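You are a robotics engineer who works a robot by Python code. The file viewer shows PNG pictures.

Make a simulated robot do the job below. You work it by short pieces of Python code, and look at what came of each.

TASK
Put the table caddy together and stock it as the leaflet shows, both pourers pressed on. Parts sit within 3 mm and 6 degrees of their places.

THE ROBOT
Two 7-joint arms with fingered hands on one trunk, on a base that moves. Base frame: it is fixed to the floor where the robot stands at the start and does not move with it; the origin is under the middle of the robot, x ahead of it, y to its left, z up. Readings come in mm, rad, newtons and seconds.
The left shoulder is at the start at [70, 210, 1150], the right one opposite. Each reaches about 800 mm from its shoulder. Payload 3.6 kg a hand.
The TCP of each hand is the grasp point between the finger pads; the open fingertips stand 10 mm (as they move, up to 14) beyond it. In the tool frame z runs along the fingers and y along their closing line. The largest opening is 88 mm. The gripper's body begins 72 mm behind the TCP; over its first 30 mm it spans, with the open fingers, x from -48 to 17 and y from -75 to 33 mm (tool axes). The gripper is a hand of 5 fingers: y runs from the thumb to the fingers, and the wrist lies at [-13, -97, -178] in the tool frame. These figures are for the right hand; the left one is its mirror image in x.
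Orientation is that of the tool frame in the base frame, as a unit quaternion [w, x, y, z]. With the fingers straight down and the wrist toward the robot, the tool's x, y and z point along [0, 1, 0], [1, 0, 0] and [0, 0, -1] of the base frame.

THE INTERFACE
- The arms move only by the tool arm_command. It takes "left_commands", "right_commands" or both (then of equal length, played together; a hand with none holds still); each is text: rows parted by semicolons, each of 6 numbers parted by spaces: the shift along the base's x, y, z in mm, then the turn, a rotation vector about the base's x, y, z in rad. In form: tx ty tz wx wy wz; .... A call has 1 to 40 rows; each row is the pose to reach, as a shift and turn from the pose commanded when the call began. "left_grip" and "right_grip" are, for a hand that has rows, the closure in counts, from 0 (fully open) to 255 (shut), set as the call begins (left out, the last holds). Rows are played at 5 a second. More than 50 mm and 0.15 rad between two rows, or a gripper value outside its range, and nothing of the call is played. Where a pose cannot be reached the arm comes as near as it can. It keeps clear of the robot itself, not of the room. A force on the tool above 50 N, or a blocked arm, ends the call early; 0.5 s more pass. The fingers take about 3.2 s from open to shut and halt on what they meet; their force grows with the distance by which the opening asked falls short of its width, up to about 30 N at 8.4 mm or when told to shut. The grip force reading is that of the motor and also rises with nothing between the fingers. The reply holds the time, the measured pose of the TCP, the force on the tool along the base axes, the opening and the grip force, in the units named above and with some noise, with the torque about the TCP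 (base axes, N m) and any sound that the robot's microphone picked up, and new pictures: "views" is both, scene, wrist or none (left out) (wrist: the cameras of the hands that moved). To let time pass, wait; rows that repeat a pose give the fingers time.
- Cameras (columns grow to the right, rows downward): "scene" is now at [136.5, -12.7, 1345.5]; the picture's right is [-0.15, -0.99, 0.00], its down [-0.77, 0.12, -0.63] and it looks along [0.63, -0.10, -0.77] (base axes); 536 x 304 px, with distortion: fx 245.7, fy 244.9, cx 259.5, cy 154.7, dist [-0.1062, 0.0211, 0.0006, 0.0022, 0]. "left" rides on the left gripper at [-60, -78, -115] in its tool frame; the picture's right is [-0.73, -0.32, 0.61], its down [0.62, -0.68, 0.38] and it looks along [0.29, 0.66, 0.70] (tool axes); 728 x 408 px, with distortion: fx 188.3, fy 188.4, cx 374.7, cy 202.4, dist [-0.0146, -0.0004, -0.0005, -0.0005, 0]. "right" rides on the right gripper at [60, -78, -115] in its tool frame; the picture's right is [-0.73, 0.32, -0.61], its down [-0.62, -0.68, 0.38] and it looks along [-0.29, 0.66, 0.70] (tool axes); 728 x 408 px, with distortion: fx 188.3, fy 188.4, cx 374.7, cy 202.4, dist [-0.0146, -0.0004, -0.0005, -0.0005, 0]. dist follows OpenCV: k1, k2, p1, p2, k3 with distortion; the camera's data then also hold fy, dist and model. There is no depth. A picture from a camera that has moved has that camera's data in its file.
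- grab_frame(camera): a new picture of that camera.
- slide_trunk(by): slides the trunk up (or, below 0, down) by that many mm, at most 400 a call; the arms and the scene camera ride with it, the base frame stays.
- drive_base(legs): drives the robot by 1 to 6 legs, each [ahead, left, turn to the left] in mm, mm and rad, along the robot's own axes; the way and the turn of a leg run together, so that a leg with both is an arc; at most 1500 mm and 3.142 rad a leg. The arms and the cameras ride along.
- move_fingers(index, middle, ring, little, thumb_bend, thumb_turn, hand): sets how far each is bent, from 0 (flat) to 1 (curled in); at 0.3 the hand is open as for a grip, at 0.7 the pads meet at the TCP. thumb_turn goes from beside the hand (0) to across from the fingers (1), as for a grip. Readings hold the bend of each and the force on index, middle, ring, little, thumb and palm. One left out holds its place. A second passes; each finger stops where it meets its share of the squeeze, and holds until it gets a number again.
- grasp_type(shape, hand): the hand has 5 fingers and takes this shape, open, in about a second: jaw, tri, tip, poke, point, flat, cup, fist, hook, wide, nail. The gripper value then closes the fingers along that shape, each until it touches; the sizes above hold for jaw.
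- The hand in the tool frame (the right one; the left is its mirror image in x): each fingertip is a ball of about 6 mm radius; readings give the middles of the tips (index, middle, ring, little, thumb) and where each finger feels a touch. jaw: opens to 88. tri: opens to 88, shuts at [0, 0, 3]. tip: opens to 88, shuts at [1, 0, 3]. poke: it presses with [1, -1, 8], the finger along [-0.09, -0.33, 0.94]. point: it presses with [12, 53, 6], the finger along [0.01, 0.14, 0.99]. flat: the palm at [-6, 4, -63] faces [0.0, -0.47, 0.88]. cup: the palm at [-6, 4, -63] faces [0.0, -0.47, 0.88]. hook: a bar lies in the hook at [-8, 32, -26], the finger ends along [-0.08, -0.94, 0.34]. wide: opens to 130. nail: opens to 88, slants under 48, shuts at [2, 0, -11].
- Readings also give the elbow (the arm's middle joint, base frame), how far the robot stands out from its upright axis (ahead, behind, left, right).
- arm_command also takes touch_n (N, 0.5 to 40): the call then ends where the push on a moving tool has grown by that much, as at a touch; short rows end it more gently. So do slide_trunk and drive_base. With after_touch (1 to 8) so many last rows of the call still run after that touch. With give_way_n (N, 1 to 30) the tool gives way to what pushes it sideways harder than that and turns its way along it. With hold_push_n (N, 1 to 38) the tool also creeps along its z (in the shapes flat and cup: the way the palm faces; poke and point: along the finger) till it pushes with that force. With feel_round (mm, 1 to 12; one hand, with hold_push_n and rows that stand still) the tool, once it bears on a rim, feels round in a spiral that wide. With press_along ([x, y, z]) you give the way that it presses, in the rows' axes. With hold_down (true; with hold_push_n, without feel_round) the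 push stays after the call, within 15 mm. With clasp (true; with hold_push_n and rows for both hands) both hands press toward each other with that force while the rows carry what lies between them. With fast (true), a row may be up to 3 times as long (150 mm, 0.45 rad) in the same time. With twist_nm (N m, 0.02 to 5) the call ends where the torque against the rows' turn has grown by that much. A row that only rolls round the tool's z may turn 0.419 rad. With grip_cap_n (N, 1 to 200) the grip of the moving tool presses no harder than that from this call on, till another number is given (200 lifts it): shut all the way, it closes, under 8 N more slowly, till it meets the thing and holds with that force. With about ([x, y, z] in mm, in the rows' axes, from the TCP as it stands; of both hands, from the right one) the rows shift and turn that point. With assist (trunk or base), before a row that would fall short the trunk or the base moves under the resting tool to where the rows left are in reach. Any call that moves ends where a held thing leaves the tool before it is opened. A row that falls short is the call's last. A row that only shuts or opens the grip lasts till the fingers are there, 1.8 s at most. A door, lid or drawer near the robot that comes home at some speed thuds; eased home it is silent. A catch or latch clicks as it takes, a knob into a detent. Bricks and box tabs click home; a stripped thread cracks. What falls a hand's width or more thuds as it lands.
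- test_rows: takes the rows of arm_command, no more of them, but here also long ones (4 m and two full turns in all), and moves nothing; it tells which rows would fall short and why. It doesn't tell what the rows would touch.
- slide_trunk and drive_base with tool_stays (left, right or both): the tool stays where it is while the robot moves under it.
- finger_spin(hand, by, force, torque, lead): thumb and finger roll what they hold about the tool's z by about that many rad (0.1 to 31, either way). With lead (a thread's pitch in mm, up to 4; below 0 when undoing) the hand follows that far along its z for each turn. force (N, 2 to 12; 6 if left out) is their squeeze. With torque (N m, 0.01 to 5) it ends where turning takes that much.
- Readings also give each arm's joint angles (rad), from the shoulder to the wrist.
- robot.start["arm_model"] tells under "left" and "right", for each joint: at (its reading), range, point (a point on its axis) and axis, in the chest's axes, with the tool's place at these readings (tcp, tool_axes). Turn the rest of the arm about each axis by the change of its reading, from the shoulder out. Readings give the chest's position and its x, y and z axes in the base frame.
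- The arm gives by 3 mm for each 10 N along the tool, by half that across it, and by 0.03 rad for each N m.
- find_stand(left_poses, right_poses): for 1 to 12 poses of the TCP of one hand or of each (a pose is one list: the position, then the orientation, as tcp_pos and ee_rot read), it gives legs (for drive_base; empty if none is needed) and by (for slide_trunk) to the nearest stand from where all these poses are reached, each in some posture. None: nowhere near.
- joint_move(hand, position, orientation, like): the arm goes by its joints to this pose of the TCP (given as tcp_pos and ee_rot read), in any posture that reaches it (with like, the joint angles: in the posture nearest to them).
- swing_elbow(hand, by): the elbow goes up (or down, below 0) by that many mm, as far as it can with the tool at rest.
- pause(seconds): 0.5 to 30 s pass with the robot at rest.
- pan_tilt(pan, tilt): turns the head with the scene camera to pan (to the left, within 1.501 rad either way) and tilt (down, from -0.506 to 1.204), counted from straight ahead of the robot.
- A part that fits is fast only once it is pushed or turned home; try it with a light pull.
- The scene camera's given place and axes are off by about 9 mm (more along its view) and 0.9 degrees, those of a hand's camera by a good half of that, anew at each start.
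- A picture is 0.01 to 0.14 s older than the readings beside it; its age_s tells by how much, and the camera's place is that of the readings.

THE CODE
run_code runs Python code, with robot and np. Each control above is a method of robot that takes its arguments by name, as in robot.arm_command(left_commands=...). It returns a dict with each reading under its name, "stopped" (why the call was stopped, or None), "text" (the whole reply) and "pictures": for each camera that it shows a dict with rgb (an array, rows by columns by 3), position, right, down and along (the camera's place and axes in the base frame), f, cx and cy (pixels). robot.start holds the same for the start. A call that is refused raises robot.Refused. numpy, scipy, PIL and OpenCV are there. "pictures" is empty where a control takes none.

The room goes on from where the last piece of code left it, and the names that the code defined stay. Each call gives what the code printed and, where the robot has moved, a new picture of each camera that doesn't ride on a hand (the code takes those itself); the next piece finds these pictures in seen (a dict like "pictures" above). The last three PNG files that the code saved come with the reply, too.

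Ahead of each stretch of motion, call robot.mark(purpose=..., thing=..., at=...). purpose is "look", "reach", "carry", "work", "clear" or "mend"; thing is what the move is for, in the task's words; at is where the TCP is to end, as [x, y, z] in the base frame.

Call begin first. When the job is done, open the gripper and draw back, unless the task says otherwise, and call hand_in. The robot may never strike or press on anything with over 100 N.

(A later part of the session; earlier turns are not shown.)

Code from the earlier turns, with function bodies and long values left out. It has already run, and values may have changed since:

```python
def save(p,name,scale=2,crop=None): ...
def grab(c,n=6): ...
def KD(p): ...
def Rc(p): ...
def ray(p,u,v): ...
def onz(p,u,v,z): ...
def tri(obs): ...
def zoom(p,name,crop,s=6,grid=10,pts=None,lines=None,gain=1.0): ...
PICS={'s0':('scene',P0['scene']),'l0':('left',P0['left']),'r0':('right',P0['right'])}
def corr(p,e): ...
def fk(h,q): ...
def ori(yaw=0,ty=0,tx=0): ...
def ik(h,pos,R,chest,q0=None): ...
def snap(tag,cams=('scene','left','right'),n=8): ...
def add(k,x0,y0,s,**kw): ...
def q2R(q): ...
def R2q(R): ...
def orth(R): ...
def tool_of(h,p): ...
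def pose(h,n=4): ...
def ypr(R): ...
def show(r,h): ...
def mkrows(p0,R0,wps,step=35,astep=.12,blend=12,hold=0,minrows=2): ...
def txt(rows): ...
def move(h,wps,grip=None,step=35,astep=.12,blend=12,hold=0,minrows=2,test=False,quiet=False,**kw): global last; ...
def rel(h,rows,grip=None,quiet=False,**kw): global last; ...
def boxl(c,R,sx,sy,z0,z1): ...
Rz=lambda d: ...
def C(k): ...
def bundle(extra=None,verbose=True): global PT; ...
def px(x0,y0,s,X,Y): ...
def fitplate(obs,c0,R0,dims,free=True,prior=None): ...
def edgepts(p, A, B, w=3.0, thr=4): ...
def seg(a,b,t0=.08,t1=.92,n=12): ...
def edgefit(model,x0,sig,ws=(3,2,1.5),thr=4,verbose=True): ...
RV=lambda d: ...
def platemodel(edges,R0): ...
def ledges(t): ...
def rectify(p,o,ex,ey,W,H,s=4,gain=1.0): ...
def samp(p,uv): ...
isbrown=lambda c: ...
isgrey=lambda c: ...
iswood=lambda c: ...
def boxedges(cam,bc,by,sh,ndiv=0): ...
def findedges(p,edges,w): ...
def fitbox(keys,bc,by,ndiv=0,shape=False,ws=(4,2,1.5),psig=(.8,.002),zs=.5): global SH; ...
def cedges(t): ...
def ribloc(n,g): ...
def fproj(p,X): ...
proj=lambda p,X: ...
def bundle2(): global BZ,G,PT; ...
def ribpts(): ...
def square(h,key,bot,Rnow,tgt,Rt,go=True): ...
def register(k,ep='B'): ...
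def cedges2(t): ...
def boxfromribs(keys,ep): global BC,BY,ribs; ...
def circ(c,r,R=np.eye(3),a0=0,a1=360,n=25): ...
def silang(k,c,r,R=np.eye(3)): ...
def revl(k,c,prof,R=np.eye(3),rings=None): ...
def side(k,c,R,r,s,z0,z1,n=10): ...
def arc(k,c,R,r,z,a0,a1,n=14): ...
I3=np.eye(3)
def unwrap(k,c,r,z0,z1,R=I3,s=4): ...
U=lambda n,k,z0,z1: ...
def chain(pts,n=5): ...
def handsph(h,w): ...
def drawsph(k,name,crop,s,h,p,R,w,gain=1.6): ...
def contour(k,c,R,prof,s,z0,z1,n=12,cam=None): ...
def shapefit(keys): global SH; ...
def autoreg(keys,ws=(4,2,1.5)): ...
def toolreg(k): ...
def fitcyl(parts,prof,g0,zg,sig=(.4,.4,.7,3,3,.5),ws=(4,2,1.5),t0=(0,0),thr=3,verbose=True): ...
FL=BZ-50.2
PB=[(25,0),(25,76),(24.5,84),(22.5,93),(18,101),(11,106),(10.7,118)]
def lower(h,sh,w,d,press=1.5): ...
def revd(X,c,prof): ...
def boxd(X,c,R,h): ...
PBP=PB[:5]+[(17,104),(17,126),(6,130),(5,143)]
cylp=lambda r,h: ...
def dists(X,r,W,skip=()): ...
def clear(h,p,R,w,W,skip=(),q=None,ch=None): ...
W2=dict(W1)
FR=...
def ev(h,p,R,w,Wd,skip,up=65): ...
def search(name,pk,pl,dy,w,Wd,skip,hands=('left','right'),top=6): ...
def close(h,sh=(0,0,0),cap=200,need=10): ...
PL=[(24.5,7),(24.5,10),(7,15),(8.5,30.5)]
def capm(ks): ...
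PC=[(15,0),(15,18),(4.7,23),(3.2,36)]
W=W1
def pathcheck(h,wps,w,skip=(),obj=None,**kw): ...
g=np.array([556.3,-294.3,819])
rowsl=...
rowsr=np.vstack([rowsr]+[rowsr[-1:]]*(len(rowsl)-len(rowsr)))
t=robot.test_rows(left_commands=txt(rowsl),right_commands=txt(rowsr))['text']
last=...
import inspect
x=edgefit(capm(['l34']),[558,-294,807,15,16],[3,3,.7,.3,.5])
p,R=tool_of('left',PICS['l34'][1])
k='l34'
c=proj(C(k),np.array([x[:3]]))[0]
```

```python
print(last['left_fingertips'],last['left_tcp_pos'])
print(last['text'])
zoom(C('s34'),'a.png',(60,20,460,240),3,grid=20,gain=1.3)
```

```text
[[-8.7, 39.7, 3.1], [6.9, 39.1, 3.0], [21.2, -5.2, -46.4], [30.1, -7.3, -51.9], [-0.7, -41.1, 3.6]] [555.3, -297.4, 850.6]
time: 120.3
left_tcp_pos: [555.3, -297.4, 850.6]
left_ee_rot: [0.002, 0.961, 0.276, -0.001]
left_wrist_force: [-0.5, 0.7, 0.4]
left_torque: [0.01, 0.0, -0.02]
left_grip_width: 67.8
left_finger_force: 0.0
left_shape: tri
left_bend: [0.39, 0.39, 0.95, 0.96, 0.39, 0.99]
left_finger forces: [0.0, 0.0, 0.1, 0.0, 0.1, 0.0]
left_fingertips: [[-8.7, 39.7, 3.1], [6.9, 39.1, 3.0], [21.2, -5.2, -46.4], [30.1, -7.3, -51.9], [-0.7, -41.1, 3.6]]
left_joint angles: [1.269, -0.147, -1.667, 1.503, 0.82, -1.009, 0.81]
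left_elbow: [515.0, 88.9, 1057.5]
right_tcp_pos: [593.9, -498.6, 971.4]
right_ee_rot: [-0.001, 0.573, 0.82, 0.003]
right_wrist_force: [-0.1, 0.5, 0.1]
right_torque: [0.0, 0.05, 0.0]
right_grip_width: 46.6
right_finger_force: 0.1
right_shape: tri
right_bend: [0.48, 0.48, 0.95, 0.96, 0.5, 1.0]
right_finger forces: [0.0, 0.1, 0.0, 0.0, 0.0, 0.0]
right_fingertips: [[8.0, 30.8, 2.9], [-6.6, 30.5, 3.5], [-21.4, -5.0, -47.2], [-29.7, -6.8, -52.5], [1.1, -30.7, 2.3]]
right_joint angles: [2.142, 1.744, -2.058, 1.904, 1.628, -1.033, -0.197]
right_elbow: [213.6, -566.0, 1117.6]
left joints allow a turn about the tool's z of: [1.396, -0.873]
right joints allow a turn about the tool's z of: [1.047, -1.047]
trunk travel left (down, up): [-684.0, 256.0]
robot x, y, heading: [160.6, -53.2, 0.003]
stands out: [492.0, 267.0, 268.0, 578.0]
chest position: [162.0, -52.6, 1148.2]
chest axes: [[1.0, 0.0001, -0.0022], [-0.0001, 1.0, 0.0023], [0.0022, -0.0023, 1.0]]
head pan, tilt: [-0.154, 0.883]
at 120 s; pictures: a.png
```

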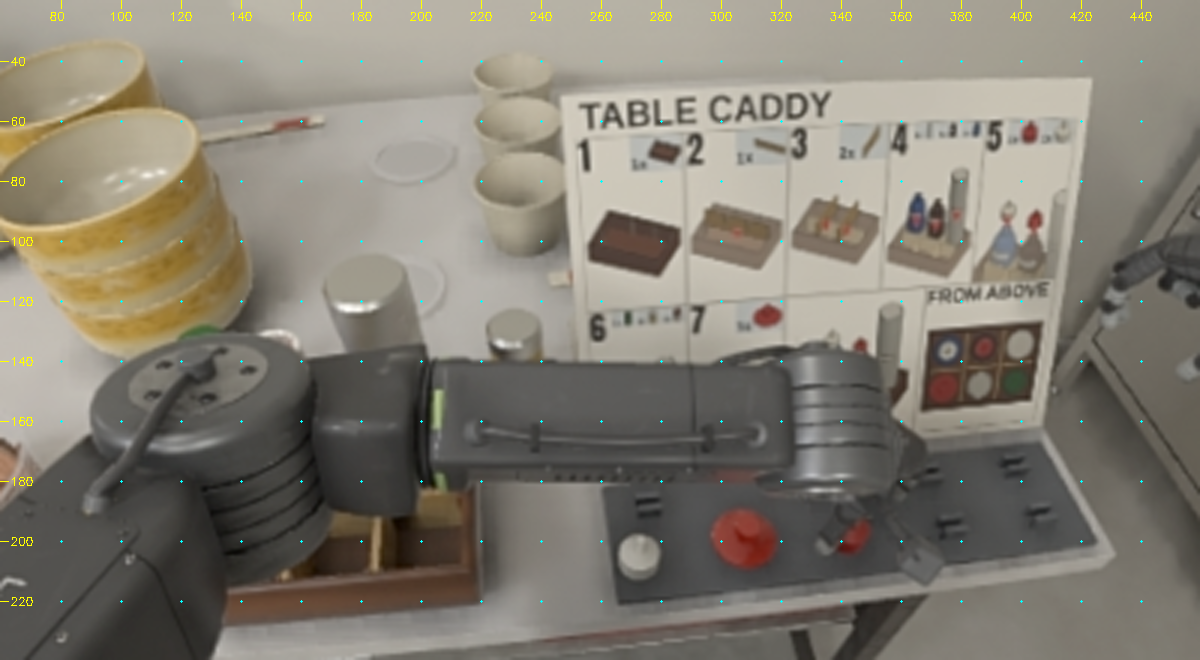

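```python
p,R=pose('left'); RC=np.array([559.5,-294.4,807.1])
tg=np.array([RC[0],RC[1],819.0])-R@[-.8,-.4,0]; sh=tg-p; print(sh)
robot.mark(purpose='reach',thing='red pourer',at=tg.round(0).tolist())
rel('left',[sh*[.5,.5,.15],sh*[.9,.9,.38],sh*[1,1,.62],sh*[1,1,.82],sh*[1,1,.95],sh],grip=122)
snap('35',('left',))
x=edgefit(capm(['l35']),[*RC,15.3,16],[3,3,.7,.2,.3])
p,R=tool_of('left',PICS['l35'][1]); print(p,ypr(R),R.T@(x[:3]-p))
k='l35'; c=proj(C(k),np.array([x[:3]]))[0]; print(c)
PC2=[(15.2,0),(15.2,16),(4.7,23),(3.2,36)]
zoom(C(k),'a.png',(int(c[0]-90),int(c[1]-70),int(c[0]+70),int(c[1]+60)),6,lines=revl(k,x[:3],PC2))
```

```text
[  4.07241641   1.27972548 -30.28283253]
t 121.8 stopped: None
   tcp_pos [560.7, -295.0, 820.3]
   wrist_force [-0.4, 0.5, 0.5]
   torque [0.0, -0.03, 0.03]
   grip_width 44.3
   finger_force 0.0
   finger forces [0.1, 0.0, 0.0, 0.1, 0.0, 0.0]
   fingertips [[-6.9, 28.4, 2.8], [7.4, 28.9, 3.1], [21.3, -6.0, -46.4], [31.6, -6.5, -51.8], [-0.3, -28.4, 2.6]]
   joint angles [1.119, -0.143, -1.6, 1.445, 0.719, -1.023, 0.707]
   ypr [ -0.17  -0.19 -57.95] chest [161.9, -52.6, 1148.3]
  >> left joints allow a turn about the tool's z of: [1.222, -0.873]
l35 n14 0.00/0.17 | l35 n13 0.03/0.44 | l35 n7 -0.03/0.19 | l35 n8 -0.01/0.12
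x [ 560.9  -294.23  807.58   15.5    16.32] 
sd [0.63 0.24 0.86 0.13 0.27]
[ 560.48633637 -292.83833218  821.39141823] [ -0.1    0.   -57.93] [-0.3622959   1.40158076 13.81080043]
[387.40819993 242.96434259]
at 122 s; pictures: scene, a.png
```

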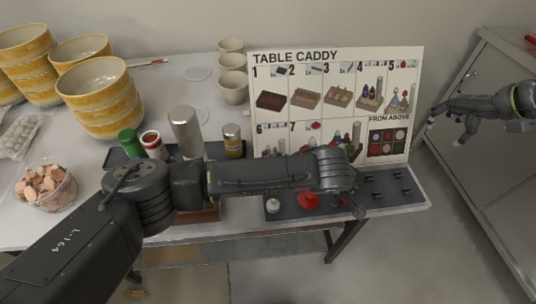

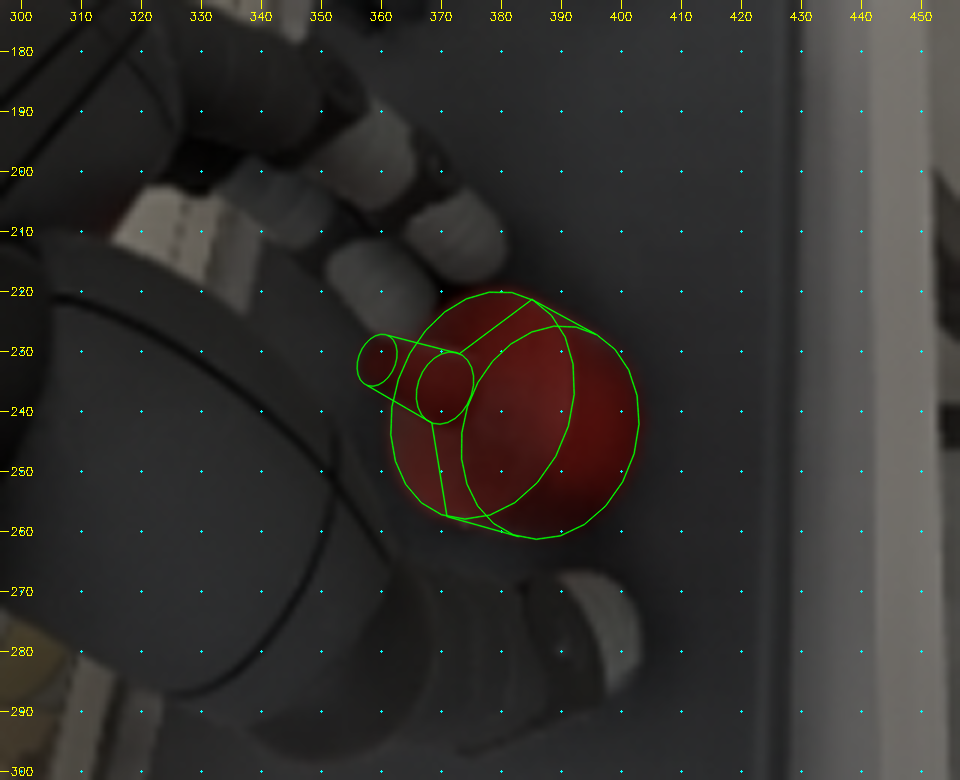

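```python
p,R=pose('left')
close('left',R@[-.5,1.0,1.7],cap=22,need=10)
snap('36',('left',))
k='l36'; p,R=tool_of('left',PICS[k][1])
def capfit(keys,g0,zg=8,sig=(1,1,1,4,4,.2),t0=(0,0),ws=(4,2,1.5)):
    parts=[]
    for k in keys: parts+=[(k,'arc',15.4,0,-70,70),(k,'arc',15.4,16.2,-80,80),(k,'arc',15.4,16.2,90,140),(k,'arc',15.4,16.2,220,270)]
    return fitcyl(parts,PC2,g0,zg,sig=sig,t0=t0,ws=ws)
c,Rp=capfit([k],p+R@[0,0,4]); print(R.T@(c-p),R.T@Rp[:,2])
cc=proj(C(k),np.array([c]))[0]
zoom(C(k),'a.png',(int(cc[0]-90),int(cc[1]-70),int(cc[0]+70),int(cc[1]+60)),6,lines=revl(k,c,PC2,Rp),gain=1.4)
```

```text
t 123.6 stopped: None
   tcp_pos [559.3, -296.2, 818.8]
   wrist_force [0.3, -0.2, 0.0]
   torque [-0.01, 0.04, 0.01]
   grip_width 18.6
   finger_force 15.7
   finger forces [8.4, 5.6, 0.0, 0.1, 14.7, 0.0]
   fingertips [[-7.9, 16.2, 3.9], [7.9, 15.0, 2.7], [20.3, -5.7, -49.7], [30.1, -7.2, -55.2], [1.3, -18.3, 2.7]]
   joint angles [1.117, -0.147, -1.602, 1.438, 0.717, -1.019, 0.705]
   ypr [ -0.17  -0.19 -57.95] chest [161.9, -52.6, 1148.3]
  >> left_mean force: [0.33, 0.19, 0.45]
  >> left_touch: [[-7.6, 13.3, 3.7], [5.7, 10.9, 3.7], -, -, [0.9, -14.8, 3.0]]
  >> left joints allow a turn about the tool's z of: [1.222, -0.873]
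l36 n11 -0.22/0.59 | l36 n14 0.17/0.59 | l36 n14 0.04/0.24 | l36 n14 -0.05/0.07
x [ 560.58 -294.42  816.78    2.63   -0.45   -0.03] 
sd [0.57 0.22 0.73 0.86 0.65 0.12]
[ 0.25317778 -0.48314209 11.37171321] [-0.03197792  0.03618098 -0.99883349]
at 124 s; pictures: scene, a.png
```

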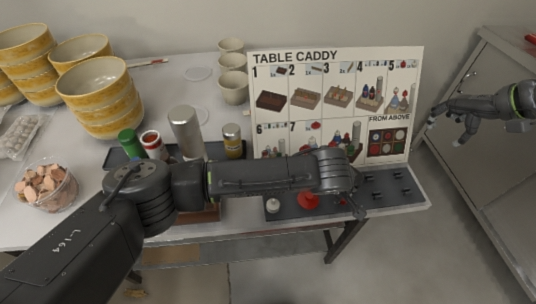

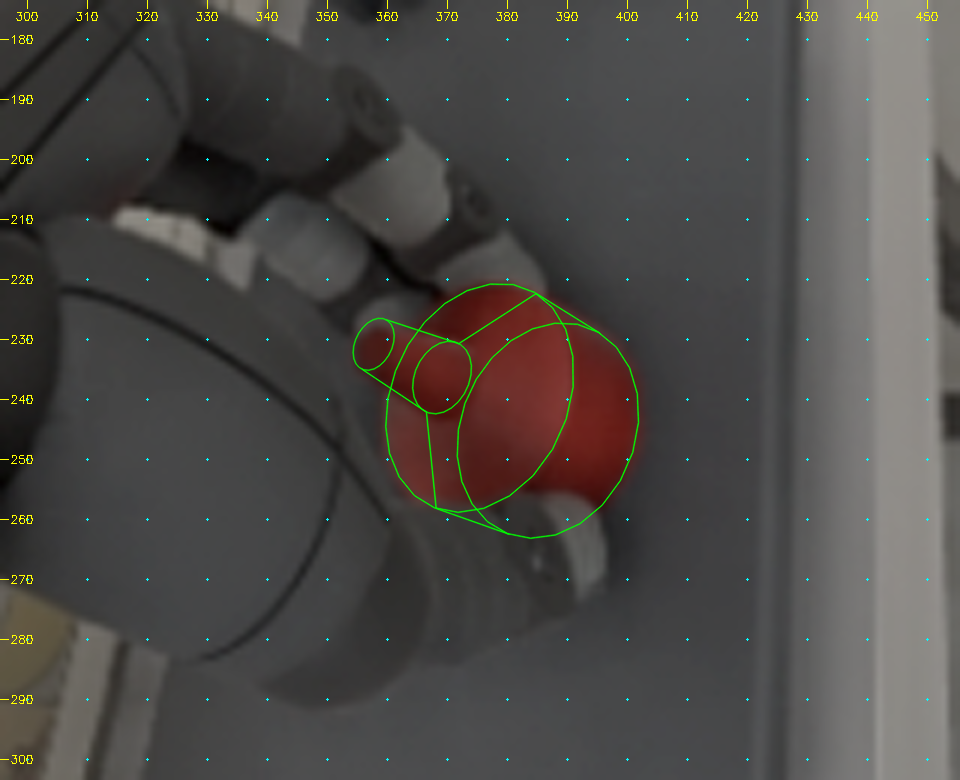

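```python
SOY=np.array([648.7,95.5]); VIN=np.array([649.5,160.7])
obj=np.array([[15*np.cos(a),15*np.sin(a),z] for a in np.linspace(0,6.28,12) for z in(12,-4)])
p,R=pose('left')
wps=[(p+[0,0,45],ori(-58)),([555,-200,925],ori(-52)),([560,20,950],ori(-25)),([585,95,952],ori(-15)),([648.7,96,950],ori(-15))]
rows=pathcheck('left',wps,22,obj=obj,step=40,blend=22)
```

```text
560,-293,834 steel:58 m0.24 | 560,-286,862 steel:56 m0.27 | 558,-259,887 steel:58 m0.34 | 556,-225,908 steel:72 m0.43 | 555,-190,923 steel:87 m0.45 | 556,-151,930 steel:99 m0.44 | 557,-111,935 steel:93 m0.35 | 557,-72,939 steel:63 m0.25 | 558,-32,944 steel:32 m0.17 | 560,6,948 steel:16 m0.11 | 568,45,950 steel:12 m0.08 | 583,79,951 steel:13 m0.10 | 612,94,951 steel:12 m0.20 | 638,95,950 steel:14 m0.30 | 648,95,950 obj-soy:15 m0.34
every row is in reach
at 124 s; pictures: scene
```

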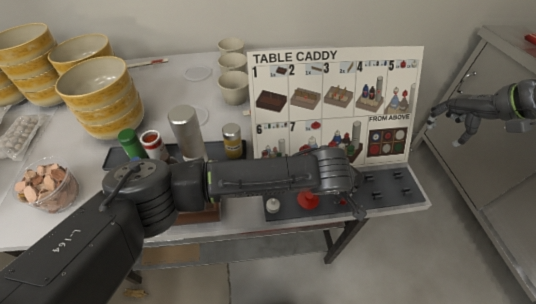

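```python
for wps in ([(p+[0,0,45],ori(-58)),([555,-200,915],ori(-48)),([555,10,935],ori(-18)),([580,108,948],ori(-12)),([622,106,951],ori(-15)),([648.7,96,950],ori(-15))],
 [(p+[0,0,45],ori(-58)),([552,-200,915],ori(-52)),([545,20,935],ori(-28)),([570,112,948],ori(-20)),([622,108,951],ori(-15)),([648.7,96,950],ori(-15))]):
    rows=pathcheck('left',wps,22,obj=obj,step=40,blend=18); print()
```

```text
560,-294,834 steel:58 m0.24 | 560,-286,863 steel:56 m0.26 | 558,-255,885 steel:59 m0.35 | 556,-219,904 steel:73 m0.43 | 555,-181,916 steel:90 m0.42 | 555,-140,920 steel:101 m0.40 | 555,-99,924 steel:87 m0.31 | 555,-59,928 steel:52 m0.21 | 555,-18,932 steel:28 m0.13 | 558,21,936 steel:23 m0.08 | 568,61,941 steel:17 m0.06 | 580,96,946 steel:23 m0.08 | 612,105,949 obj-soy:19 m0.20 | 638,99,950 obj-soy:15 m0.30 | 648,96,950 obj-soy:15 m0.34
every row is in reach

560,-294,834 steel:58 m0.24 | 560,-287,862 steel:56 m0.26 | 557,-259,883 steel:58 m0.34 | 554,-224,901 steel:69 m0.44 | 551,-188,914 steel:83 m0.45 | 550,-150,919 steel:94 m0.43 | 549,-111,923 steel:97 m0.33 | 547,-72,926 steel:70 m0.23 | 546,-33,930 steel:42 m0.14 | 546,5,933 steel:30 m0.07 | 551,43,938 steel:29 m0.04 | 561,80,943 steel:29 m0.04 | 579,106,948 steel:35 m0.08 | 614,107,950 obj-soy:18 m0.21 | 639,99,950 obj-soy:15 m0.30 | 648,96,950 obj-soy:15 m0.34
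every row is in reach
at 124 s; pictures: scene
```

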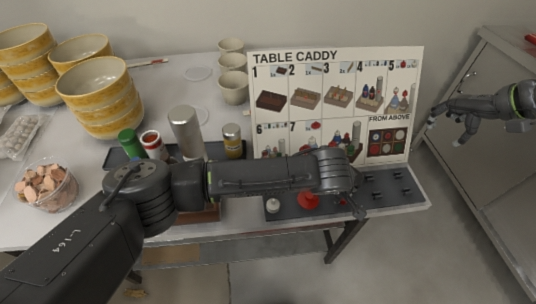

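```python
wps=[(p+[0,0,42],ori(-58)),([553,-205,888],ori(-51)),([549,20,905],ori(-26)),([576,110,942],ori(-18)),([620,107,953],ori(-15)),([648.7,96.5,950],ori(-15))]
rows=pathcheck('left',wps,22,obj=obj,step=38,blend=16)
robot.mark(purpose='carry',thing='red pourer',at=[649,96,950])
move('left',wps,step=38,blend=16)
snap('37',('scene','left')); autoreg(['l37','s37'])
k='l37'; p,R=toolreg(k); print(p,ypr(R))
save(PICS[k][1],'b.png',2)
zoom(C(k),'a.png',(310,180,480,310),6,lines=revl(k,p+R@[.25,-.5,11.4],PC2)+revl(k,[*SOY,FL],PB),gain=1.5)
```

```text
560,-294,833 steel:58 m0.24 | 560,-286,859 steel:56 m0.26 | 557,-255,873 steel:56 m0.35 | 554,-218,883 steel:63 m0.43 | 552,-180,889 steel:72 m0.42 | 551,-142,892 steel:81 m0.40 | 551,-104,895 steel:88 m0.34 | 550,-66,898 obj-box:57 m0.24 | 549,-28,901 obj-box:35 m0.16 | 549,9,904 steel:27 m0.10 | 556,44,915 steel:24 m0.06 | 566,78,929 steel:24 m0.06 | 582,104,942 steel:31 m0.09 | 615,106,950 obj-soy:18 m0.21 | 639,99,950 obj-soy:15 m0.30 | 648,96,950 obj-soy:15 m0.34
every row is in reach
t 127.4 stopped: None
   tcp_pos [648.3, 95.8, 948.1]
   wrist_force [-0.6, 0.4, 0.7]
   torque [-0.02, 0.02, -0.01]
   grip_width 18.2
   finger_force 15.4
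   finger forces [9.8, 6.4, 0.1, 0.0, 16.3, 0.0]
   fingertips [[-7.9, 16.2, 3.9], [7.2, 14.5, 2.7], [21.5, -3.8, -54.6], [30.5, -5.2, -59.0], [-0.8, -18.7, 2.0]]
   joint angles [1.628, 0.962, -1.71, 2.18, 0.972, -1.134, 1.112]
   ypr [ -0.09   0.07 -14.95] chest [161.8, -50.2, 1147.3]
  >> left_touch: [[-8.3, 13.4, 4.2], [5.5, 10.5, 2.8], -, -, [-1.0, -17.2, 1.8]]
  >> left joints allow a turn about the tool's z of: [2.269, -1.92]
l37 n [0, 20, 13, 20, 0, 0, 0, 0, 27, 12, 13] rms 0.43 [ 2.  -1.   1.5] [-0.03 -0.04 -0.01]
s37 n [2, 23, 17, 1, 0, 0, 7, 0, 24, 10, 14] rms 0.44 [0.2 0.3 0. ] [-0.03 -0.02 -0.01]
[648.81442123  96.00928624 946.4726331 ] [  0.04   0.17 -14.94]
at 127 s; pictures: scene, b.png, a.png
```

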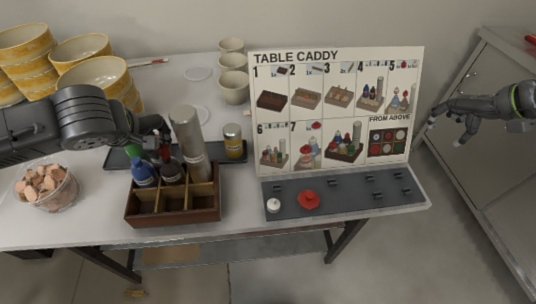

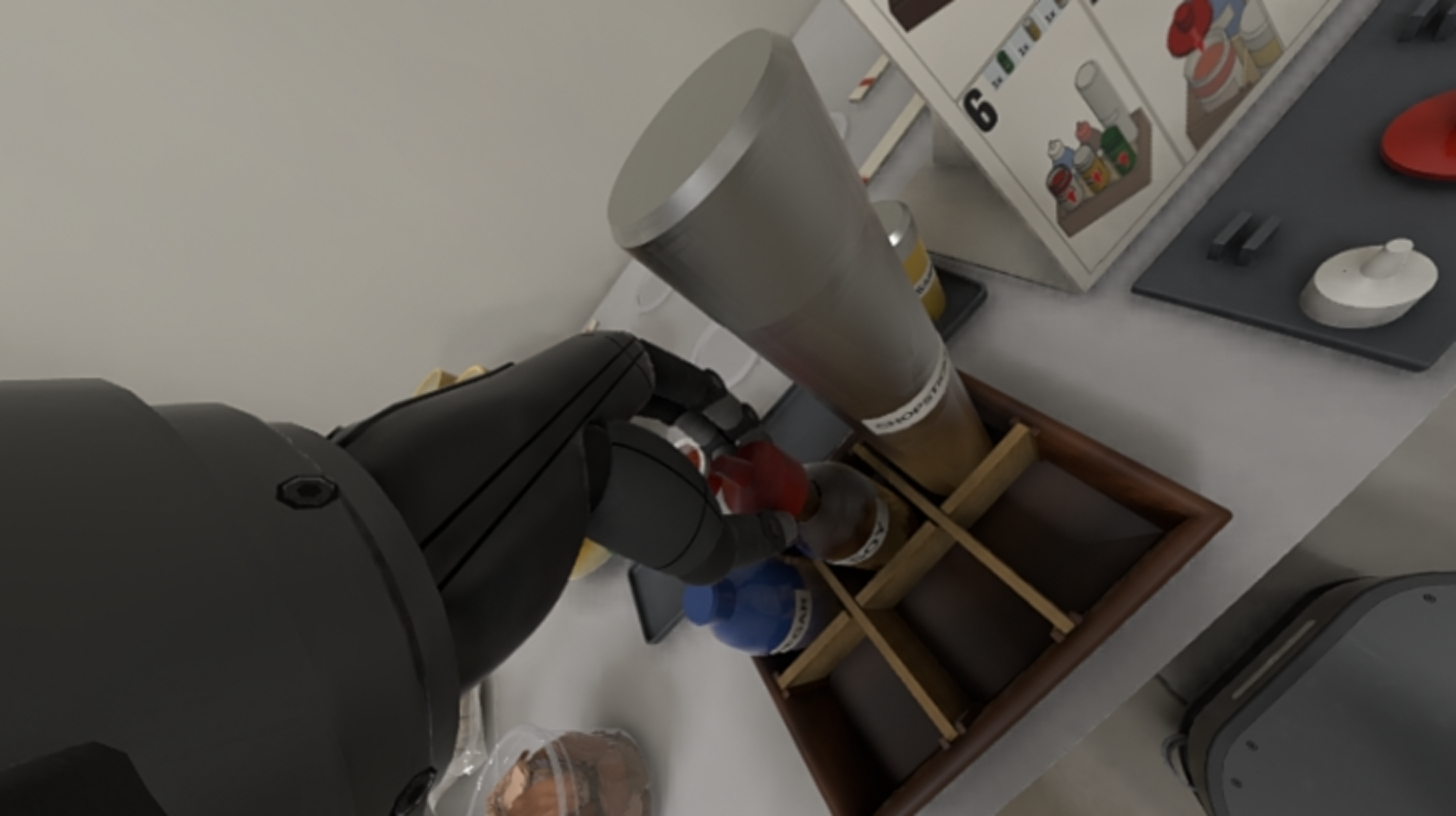

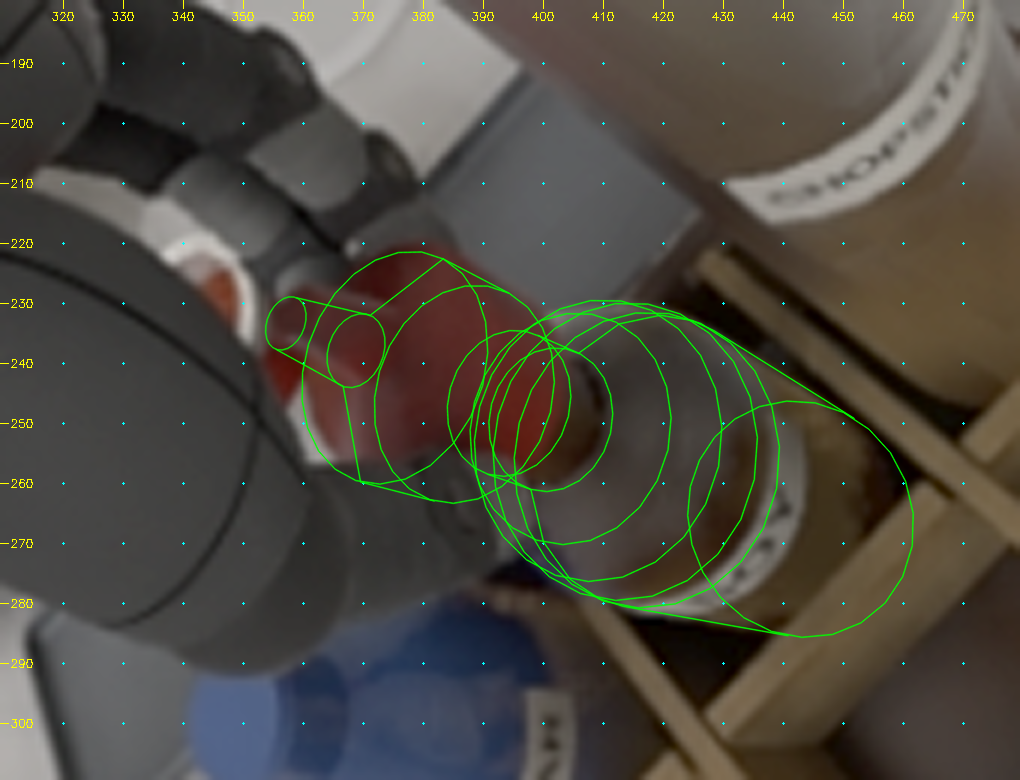

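```python
zoom(C('l37'),'a.png',(335,200,450,290),9,gain=1.8,grid=10)
zoom(C('l36'),'c.png',(335,200,450,290),9,gain=1.8,grid=10)
zoom(C('s37'),'b.png',(125,125,205,195),12,gain=1.6,pts=[p+R@[.25,-.5,11.4],[*SOY,923.5],[*VIN,923.5]])
```

```text
at 127 s; pictures: a.png, c.png, b.png
```

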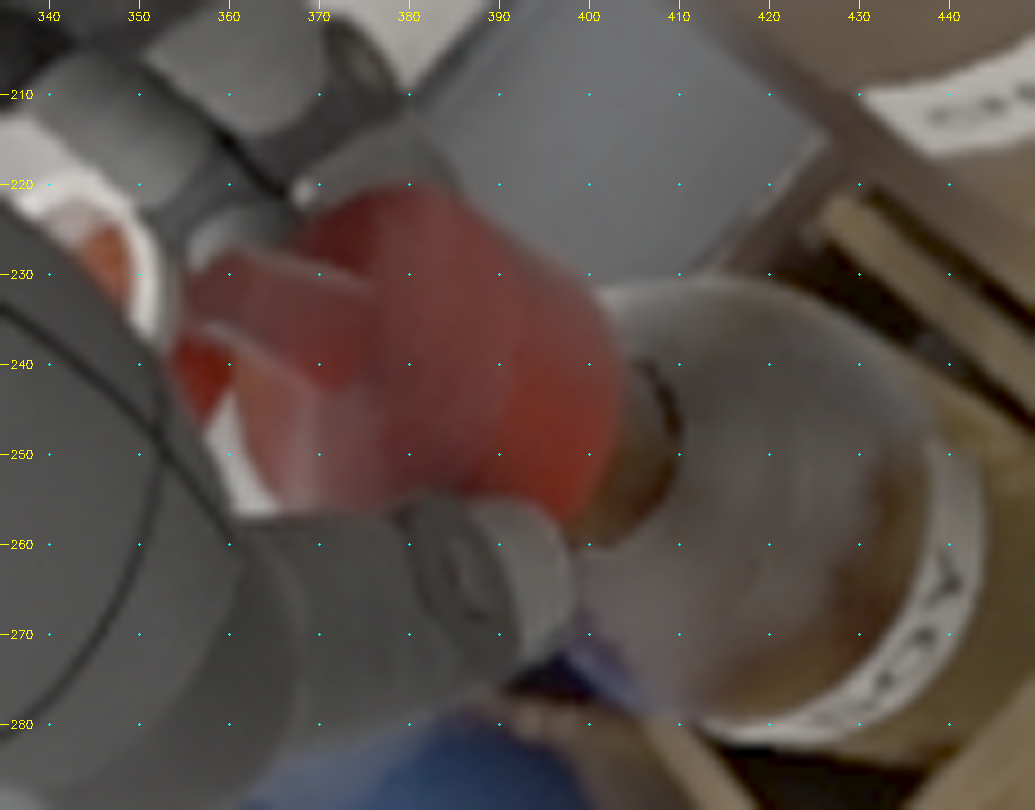

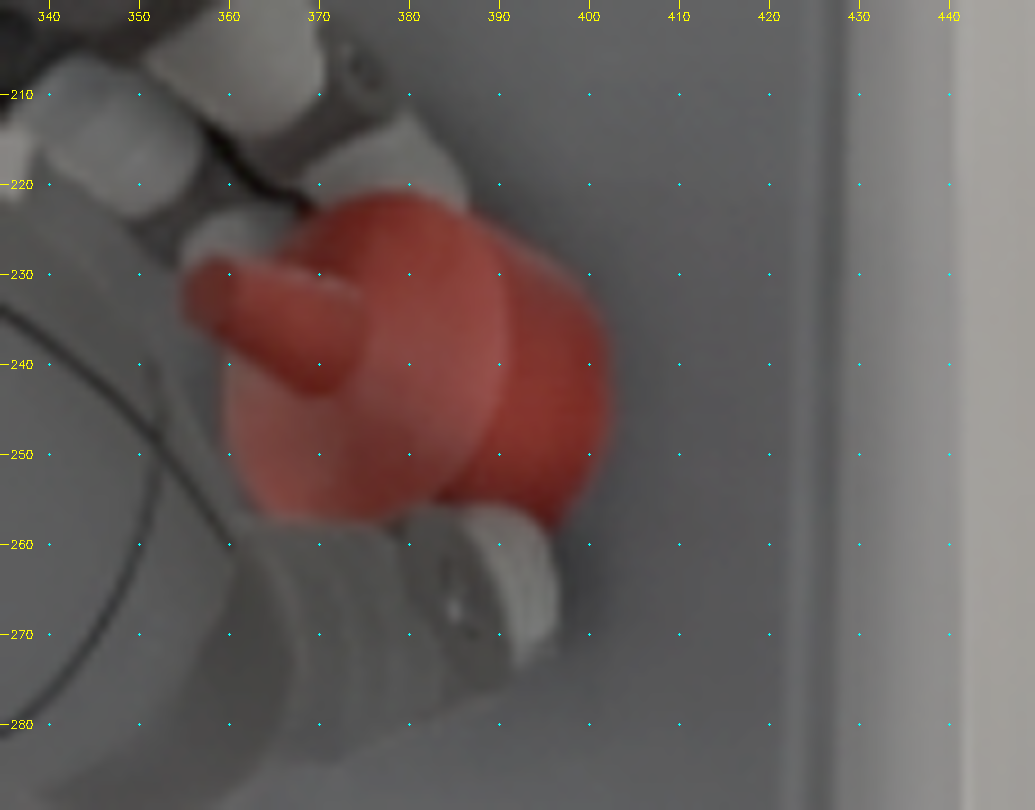

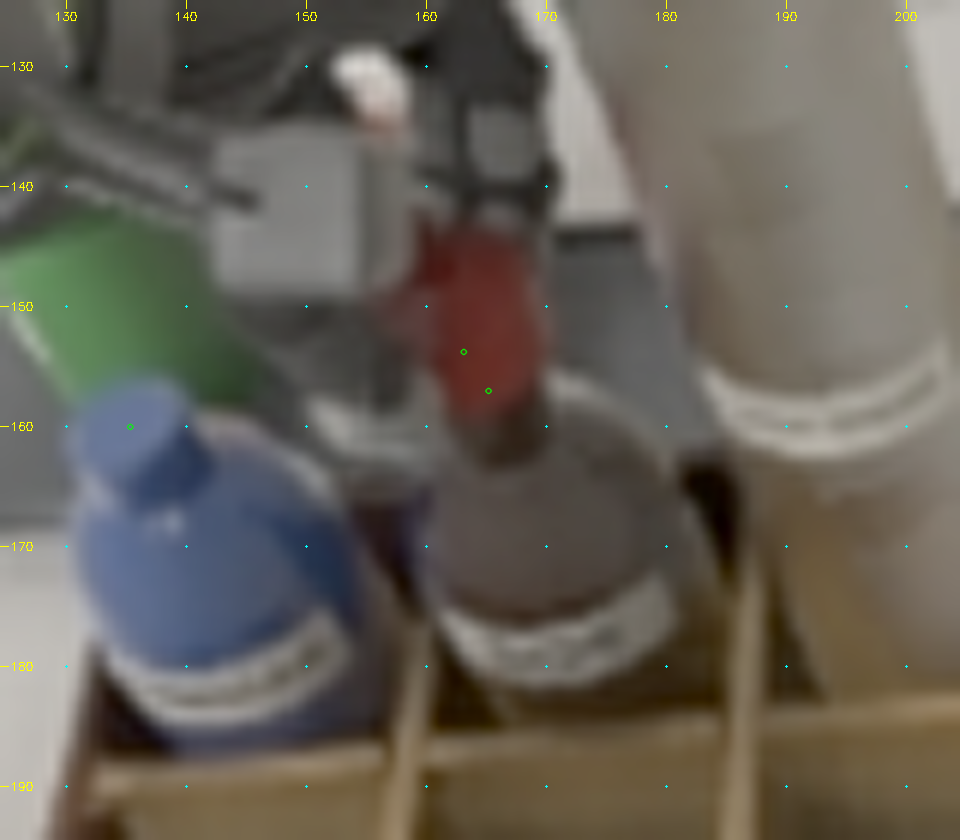

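```python
PC2=[(15.4,0),(15.4,16.2),(5.0,21.5),(3.0,35.5)]
def capfit(k,g0,zg=8,sig=(1,1,.5,4,4,.1),t0=(0,0),ws=(3,2,1.5),extra=[]):
    parts=[(k,'arc',15.4,0,-15,80),(k,'arc',15.4,16.2,-15,70),(k,'arc',15.4,16.2,90,145),(k,'arc',15.4,16.2,215,260),(k,'side',24,35)]+extra
    return fitcyl(parts,PC2,g0,zg,sig=sig,t0=t0,ws=ws,thr=2)
for k in ['l35','l36','l37']:
    p,R=toolreg(k); c,Rp=capfit(k,p+R@[0,0,5.8 if k=='l35' else 3.8]); print('>>',k,c.round(1),(R.T@(c-p)).round(2),np.degrees(R.T@Rp[:,2])[:2].round(1))
cs,Rs=fitcyl([(k,'arc',10.5,106,-50,60),(k,'side',70,84,1),('s37','side',50,90),('s37','arc',10.5,106,-70,70),('s37','side',107,114)],[(24.7,0),(24.7,76),(24.2,84),(22.2,93),(18,101),(10.5,106),(10.5,118)],[*SOY,FL],0,sig=(2,2,.5,.05,.05,.3),ws=(2,1.5,1.5),thr=2)
zoom(C(k),'a.png',(335,200,450,290),9,gain=1.8,grid=10,lines=revl(k,c,PC2,Rp)+[circ(cs+[0,0,106],10.5,I3)])
cv,Rv=fitcyl([(k,'arc',10.5,118,-60,260),(k,'arc',10.5,106,-60,60),('s37','arc',10.5,118,-90,270),('s37','side',50,90,-1)],[(24.7,0),(24.7,76),(24.2,84),(22.2,93),(18,101),(10.5,106),(10.5,118)],[*VIN,FL],0,sig=(2,2,1.5,.05,.05,.3),ws=(2,1.5,1.5),thr=2)
zoom(C(k),'b.png',(325,265,425,345),9,gain=1.6,grid=10,lines=revl(k,cv,[(10.5,106),(10.5,118)]))
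```

```text
l35 n14 0.02/0.20 | l35 n14 0.06/0.47 | l35 n13 -0.02/0.57 | l35 n14 -0.05/0.09 | l35 n10 -0.19/0.45 | l35 n10 -0.06/0.08
x [ 560.53 -294.15  816.14    0.37    0.18    0.06] 
sd [0.42 0.18 0.53 0.4  0.47 0.07]
>> l35 [ 560.5 -294.1  808.1] [-0.63  1.08 13.25] [-0.1  0.4]
l36 n14 -0.07/0.13 | l36 n14 -0.03/0.48 | l36 n14 0.14/0.23 | l36 n14 -0.01/0.10 | l36 n10 -0.20/0.40 | l36 n10 0.02/0.08
x [ 560.75 -294.53  816.54    1.68   -0.07    0.1 ] 
sd [0.34 0.15 0.42 0.37 0.44 0.06]
>> l36 [ 560.8 -294.3  808.5] [ 0.22 -0.22 11.62] [-1.   1.5]
l37 n14 -0.17/0.50 | l37 n13 -0.08/0.55 | l37 n14 0.13/0.60 | l37 n14 -0.27/0.44 | l37 n9 0.06/0.53 | l37 n10 -0.18/0.47
x [646.58  95.74 945.32   4.24   2.41   0.64] 
sd [0.74 0.32 0.97 0.34 0.57 0.12]
>> l37 [646.2  96.3 937.3] [-0.36 -2.54  9.13] [-3.4  3.3]
l37 n14 -0.02/0.13 | l37 n10 -0.10/0.09 | s37 n10 -0.37/0.79 | s37 n10 0.78/0.86 | s37 n14 0.16/0.37 | s37 n10 0.41/0.20 | s37 n10 -0.25/0.08
x [647.56  94.76 808.33  -0.01  -0.    -0.47] 
sd [0.74 0.32 1.1  0.05 0.05 0.18]
l37 n12 0.08/0.57 | l37 n14 -0.19/0.25 | s37 n14 -0.02/0.69 | s37 n10 0.13/0.70
x [648.88 160.25 805.61   0.     0.     0.64] 
sd [0.6  0.61 0.89 0.05 0.05 0.16]
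at 127 s; pictures: a.png, b.png
```

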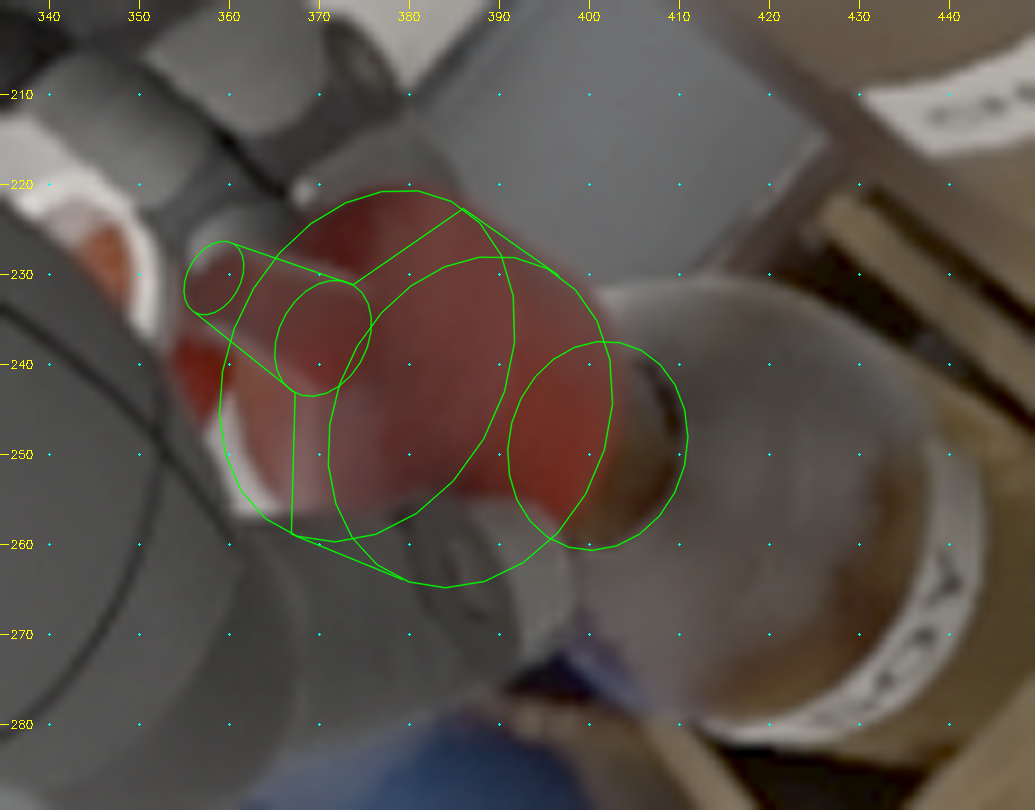

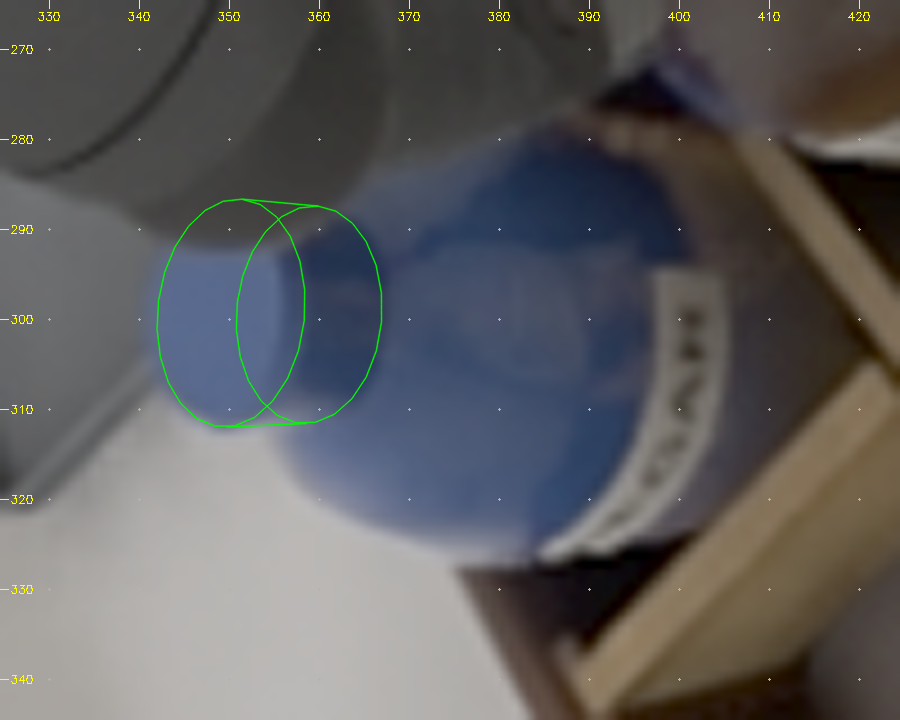

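```python
robot.mark(purpose='carry',thing='red pourer',at=[649,96,923])
r=rel('left',[[.2,-.4,-4],[.2,-.5,-8],[.2,-.5,-11],[.2,-.5,-14],[.2,-.5,-17],[.2,-.5,-20],[.2,-.5,-23],[.2,-.5,-26]],touch_n=4)
snap('38',('scene','left')); autoreg(['l38','s38'])
k='l38'; p,R=toolreg(k); print(p,ypr(R))
zoom(C(k),'a.png',(335,200,450,290),9,gain=1.8,grid=10)
```

```text
t 129.1 stopped: stopped in row 6 (left hand): the force on the tool changed by as much as was asked; the commanded pose now lies on the row's line, as far along as the tool got
   tcp_pos [648.4, 96.0, 938.1]
   wrist_force [-0.6, -0.8, 2.5]
   torque [-0.03, -0.04, -0.03]
   grip_width 19.1
   finger_force 19.7
   finger forces [10.6, 7.4, 0.0, 0.0, 18.1, 0.0]
   fingertips [[-6.7, 16.4, 4.2], [8.6, 14.3, 2.5], [21.5, -3.8, -54.6], [30.5, -5.2, -59.0], [-0.2, -19.0, 1.5]]
   joint angles [1.597, 0.956, -1.731, 2.176, 0.92, -1.112, 1.134]
   ypr [ -0.07  -0.09 -14.95] chest [162.0, -50.5, 1152.3]
  >> left_touch: [[-6.9, 12.0, 3.7], [6.2, 10.9, 2.6], -, -, [0.3, -15.5, 1.5]]
  >> left joints allow a turn about the tool's z of: [2.443, -2.094]
  >> stopped in row 6 (left hand): the force on the tool changed by as much as was asked; the commanded pose now lies on the row's line, as far along as the tool got
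l38 n [0, 19, 12, 20, 0, 0, 0, 0, 27, 13, 13] rms 0.44 [ 2.9 -0.3  0.8] [-0.05 -0.04  0.02]
s38 n [2, 24, 17, 1, 0, 0, 7, 0, 25, 7, 15] rms 0.43 [ 0.1  0.3 -0. ] [-0.03 -0.02 -0.  ]
[648.79100603  95.32157695 934.3660073 ] [  0.     0.03 -14.96]
at 129 s; pictures: scene, a.png
```

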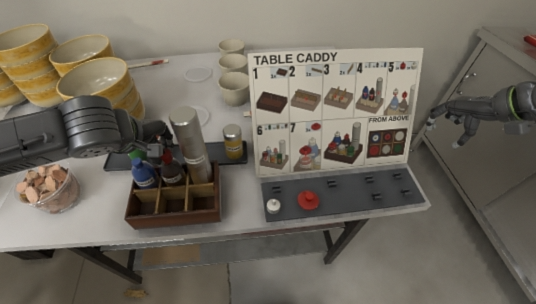

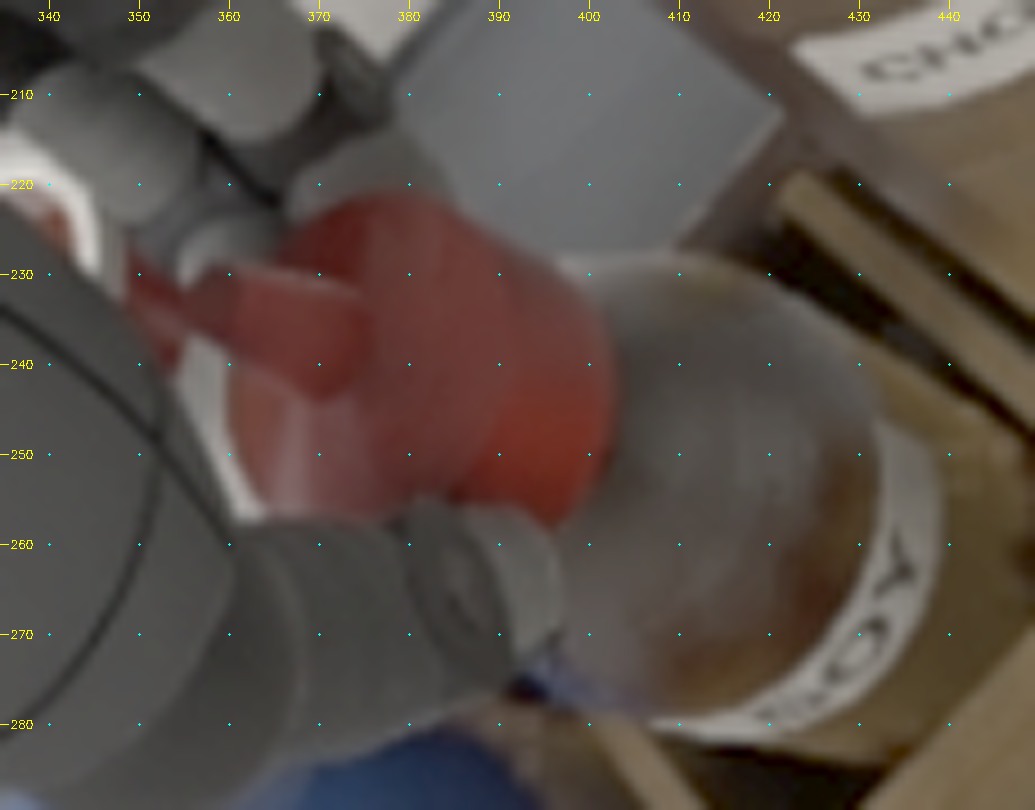

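```python
robot.mark(purpose='work',thing='red pourer',at=[649,96,923])
r=rel('left',[[0,0,0]]*5,hold_push_n=15)
snap('39',('scene','left')); autoreg(['l39','s39'])
k='l39'; p,R=toolreg(k); print(p,ypr(R))
zoom(C(k),'a.png',(335,200,450,290),9,gain=1.8,grid=10)
zoom(C('s39'),'b.png',(125,125,205,195),12,gain=1.6,pts=[p+R@[0,-.3,11.4],[*SOY,923.5],[*VIN,923.5]])
```

```text
t 130.2 stopped: None
   tcp_pos [649.2, 94.6, 934.4]
   wrist_force [0.7, 0.6, 13.9]
   torque [-0.04, -0.13, 0.02]
   grip_width 19.2
   finger_force 22.5
   finger forces [13.5, 12.1, 0.1, 0.1, 21.6, 0.0]
   fingertips [[-6.6, 15.0, 2.9], [6.7, 12.9, 0.3], [21.5, -3.8, -54.6], [30.5, -5.2, -59.0], [0.0, -20.5, 2.9]]
   joint angles [1.587, 0.958, -1.733, 2.175, 0.901, -1.105, 1.141]
   ypr [ -0.1   -0.5  -14.95] chest [162.3, -50.8, 1152.6]
  >> left_mean force: [0.54, -0.19, 9.46]
  >> left_touch: [[-7.5, 12.6, 3.3], [4.6, 10.4, 4.4], -, -, [-0.1, -15.5, 2.0]]
  >> left joints allow a turn about the tool's z of: [2.443, -2.094]
l39 n [0, 18, 12, 20, 0, 0, 0, 0, 26, 13, 12] rms 0.45 [ 2.4 -1.1  0.1] [-0.04 -0.03  0.01]
s39 n [2, 23, 17, 1, 0, 0, 7, 0, 25, 8, 15] rms 0.43 [0.2 0.3 0. ] [-0.03 -0.02 -0.01]
[648.97968229  95.47444476 932.09027986] [  0.02  -0.45 -14.88]
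at 130 s; pictures: scene, a.png, b.png
```

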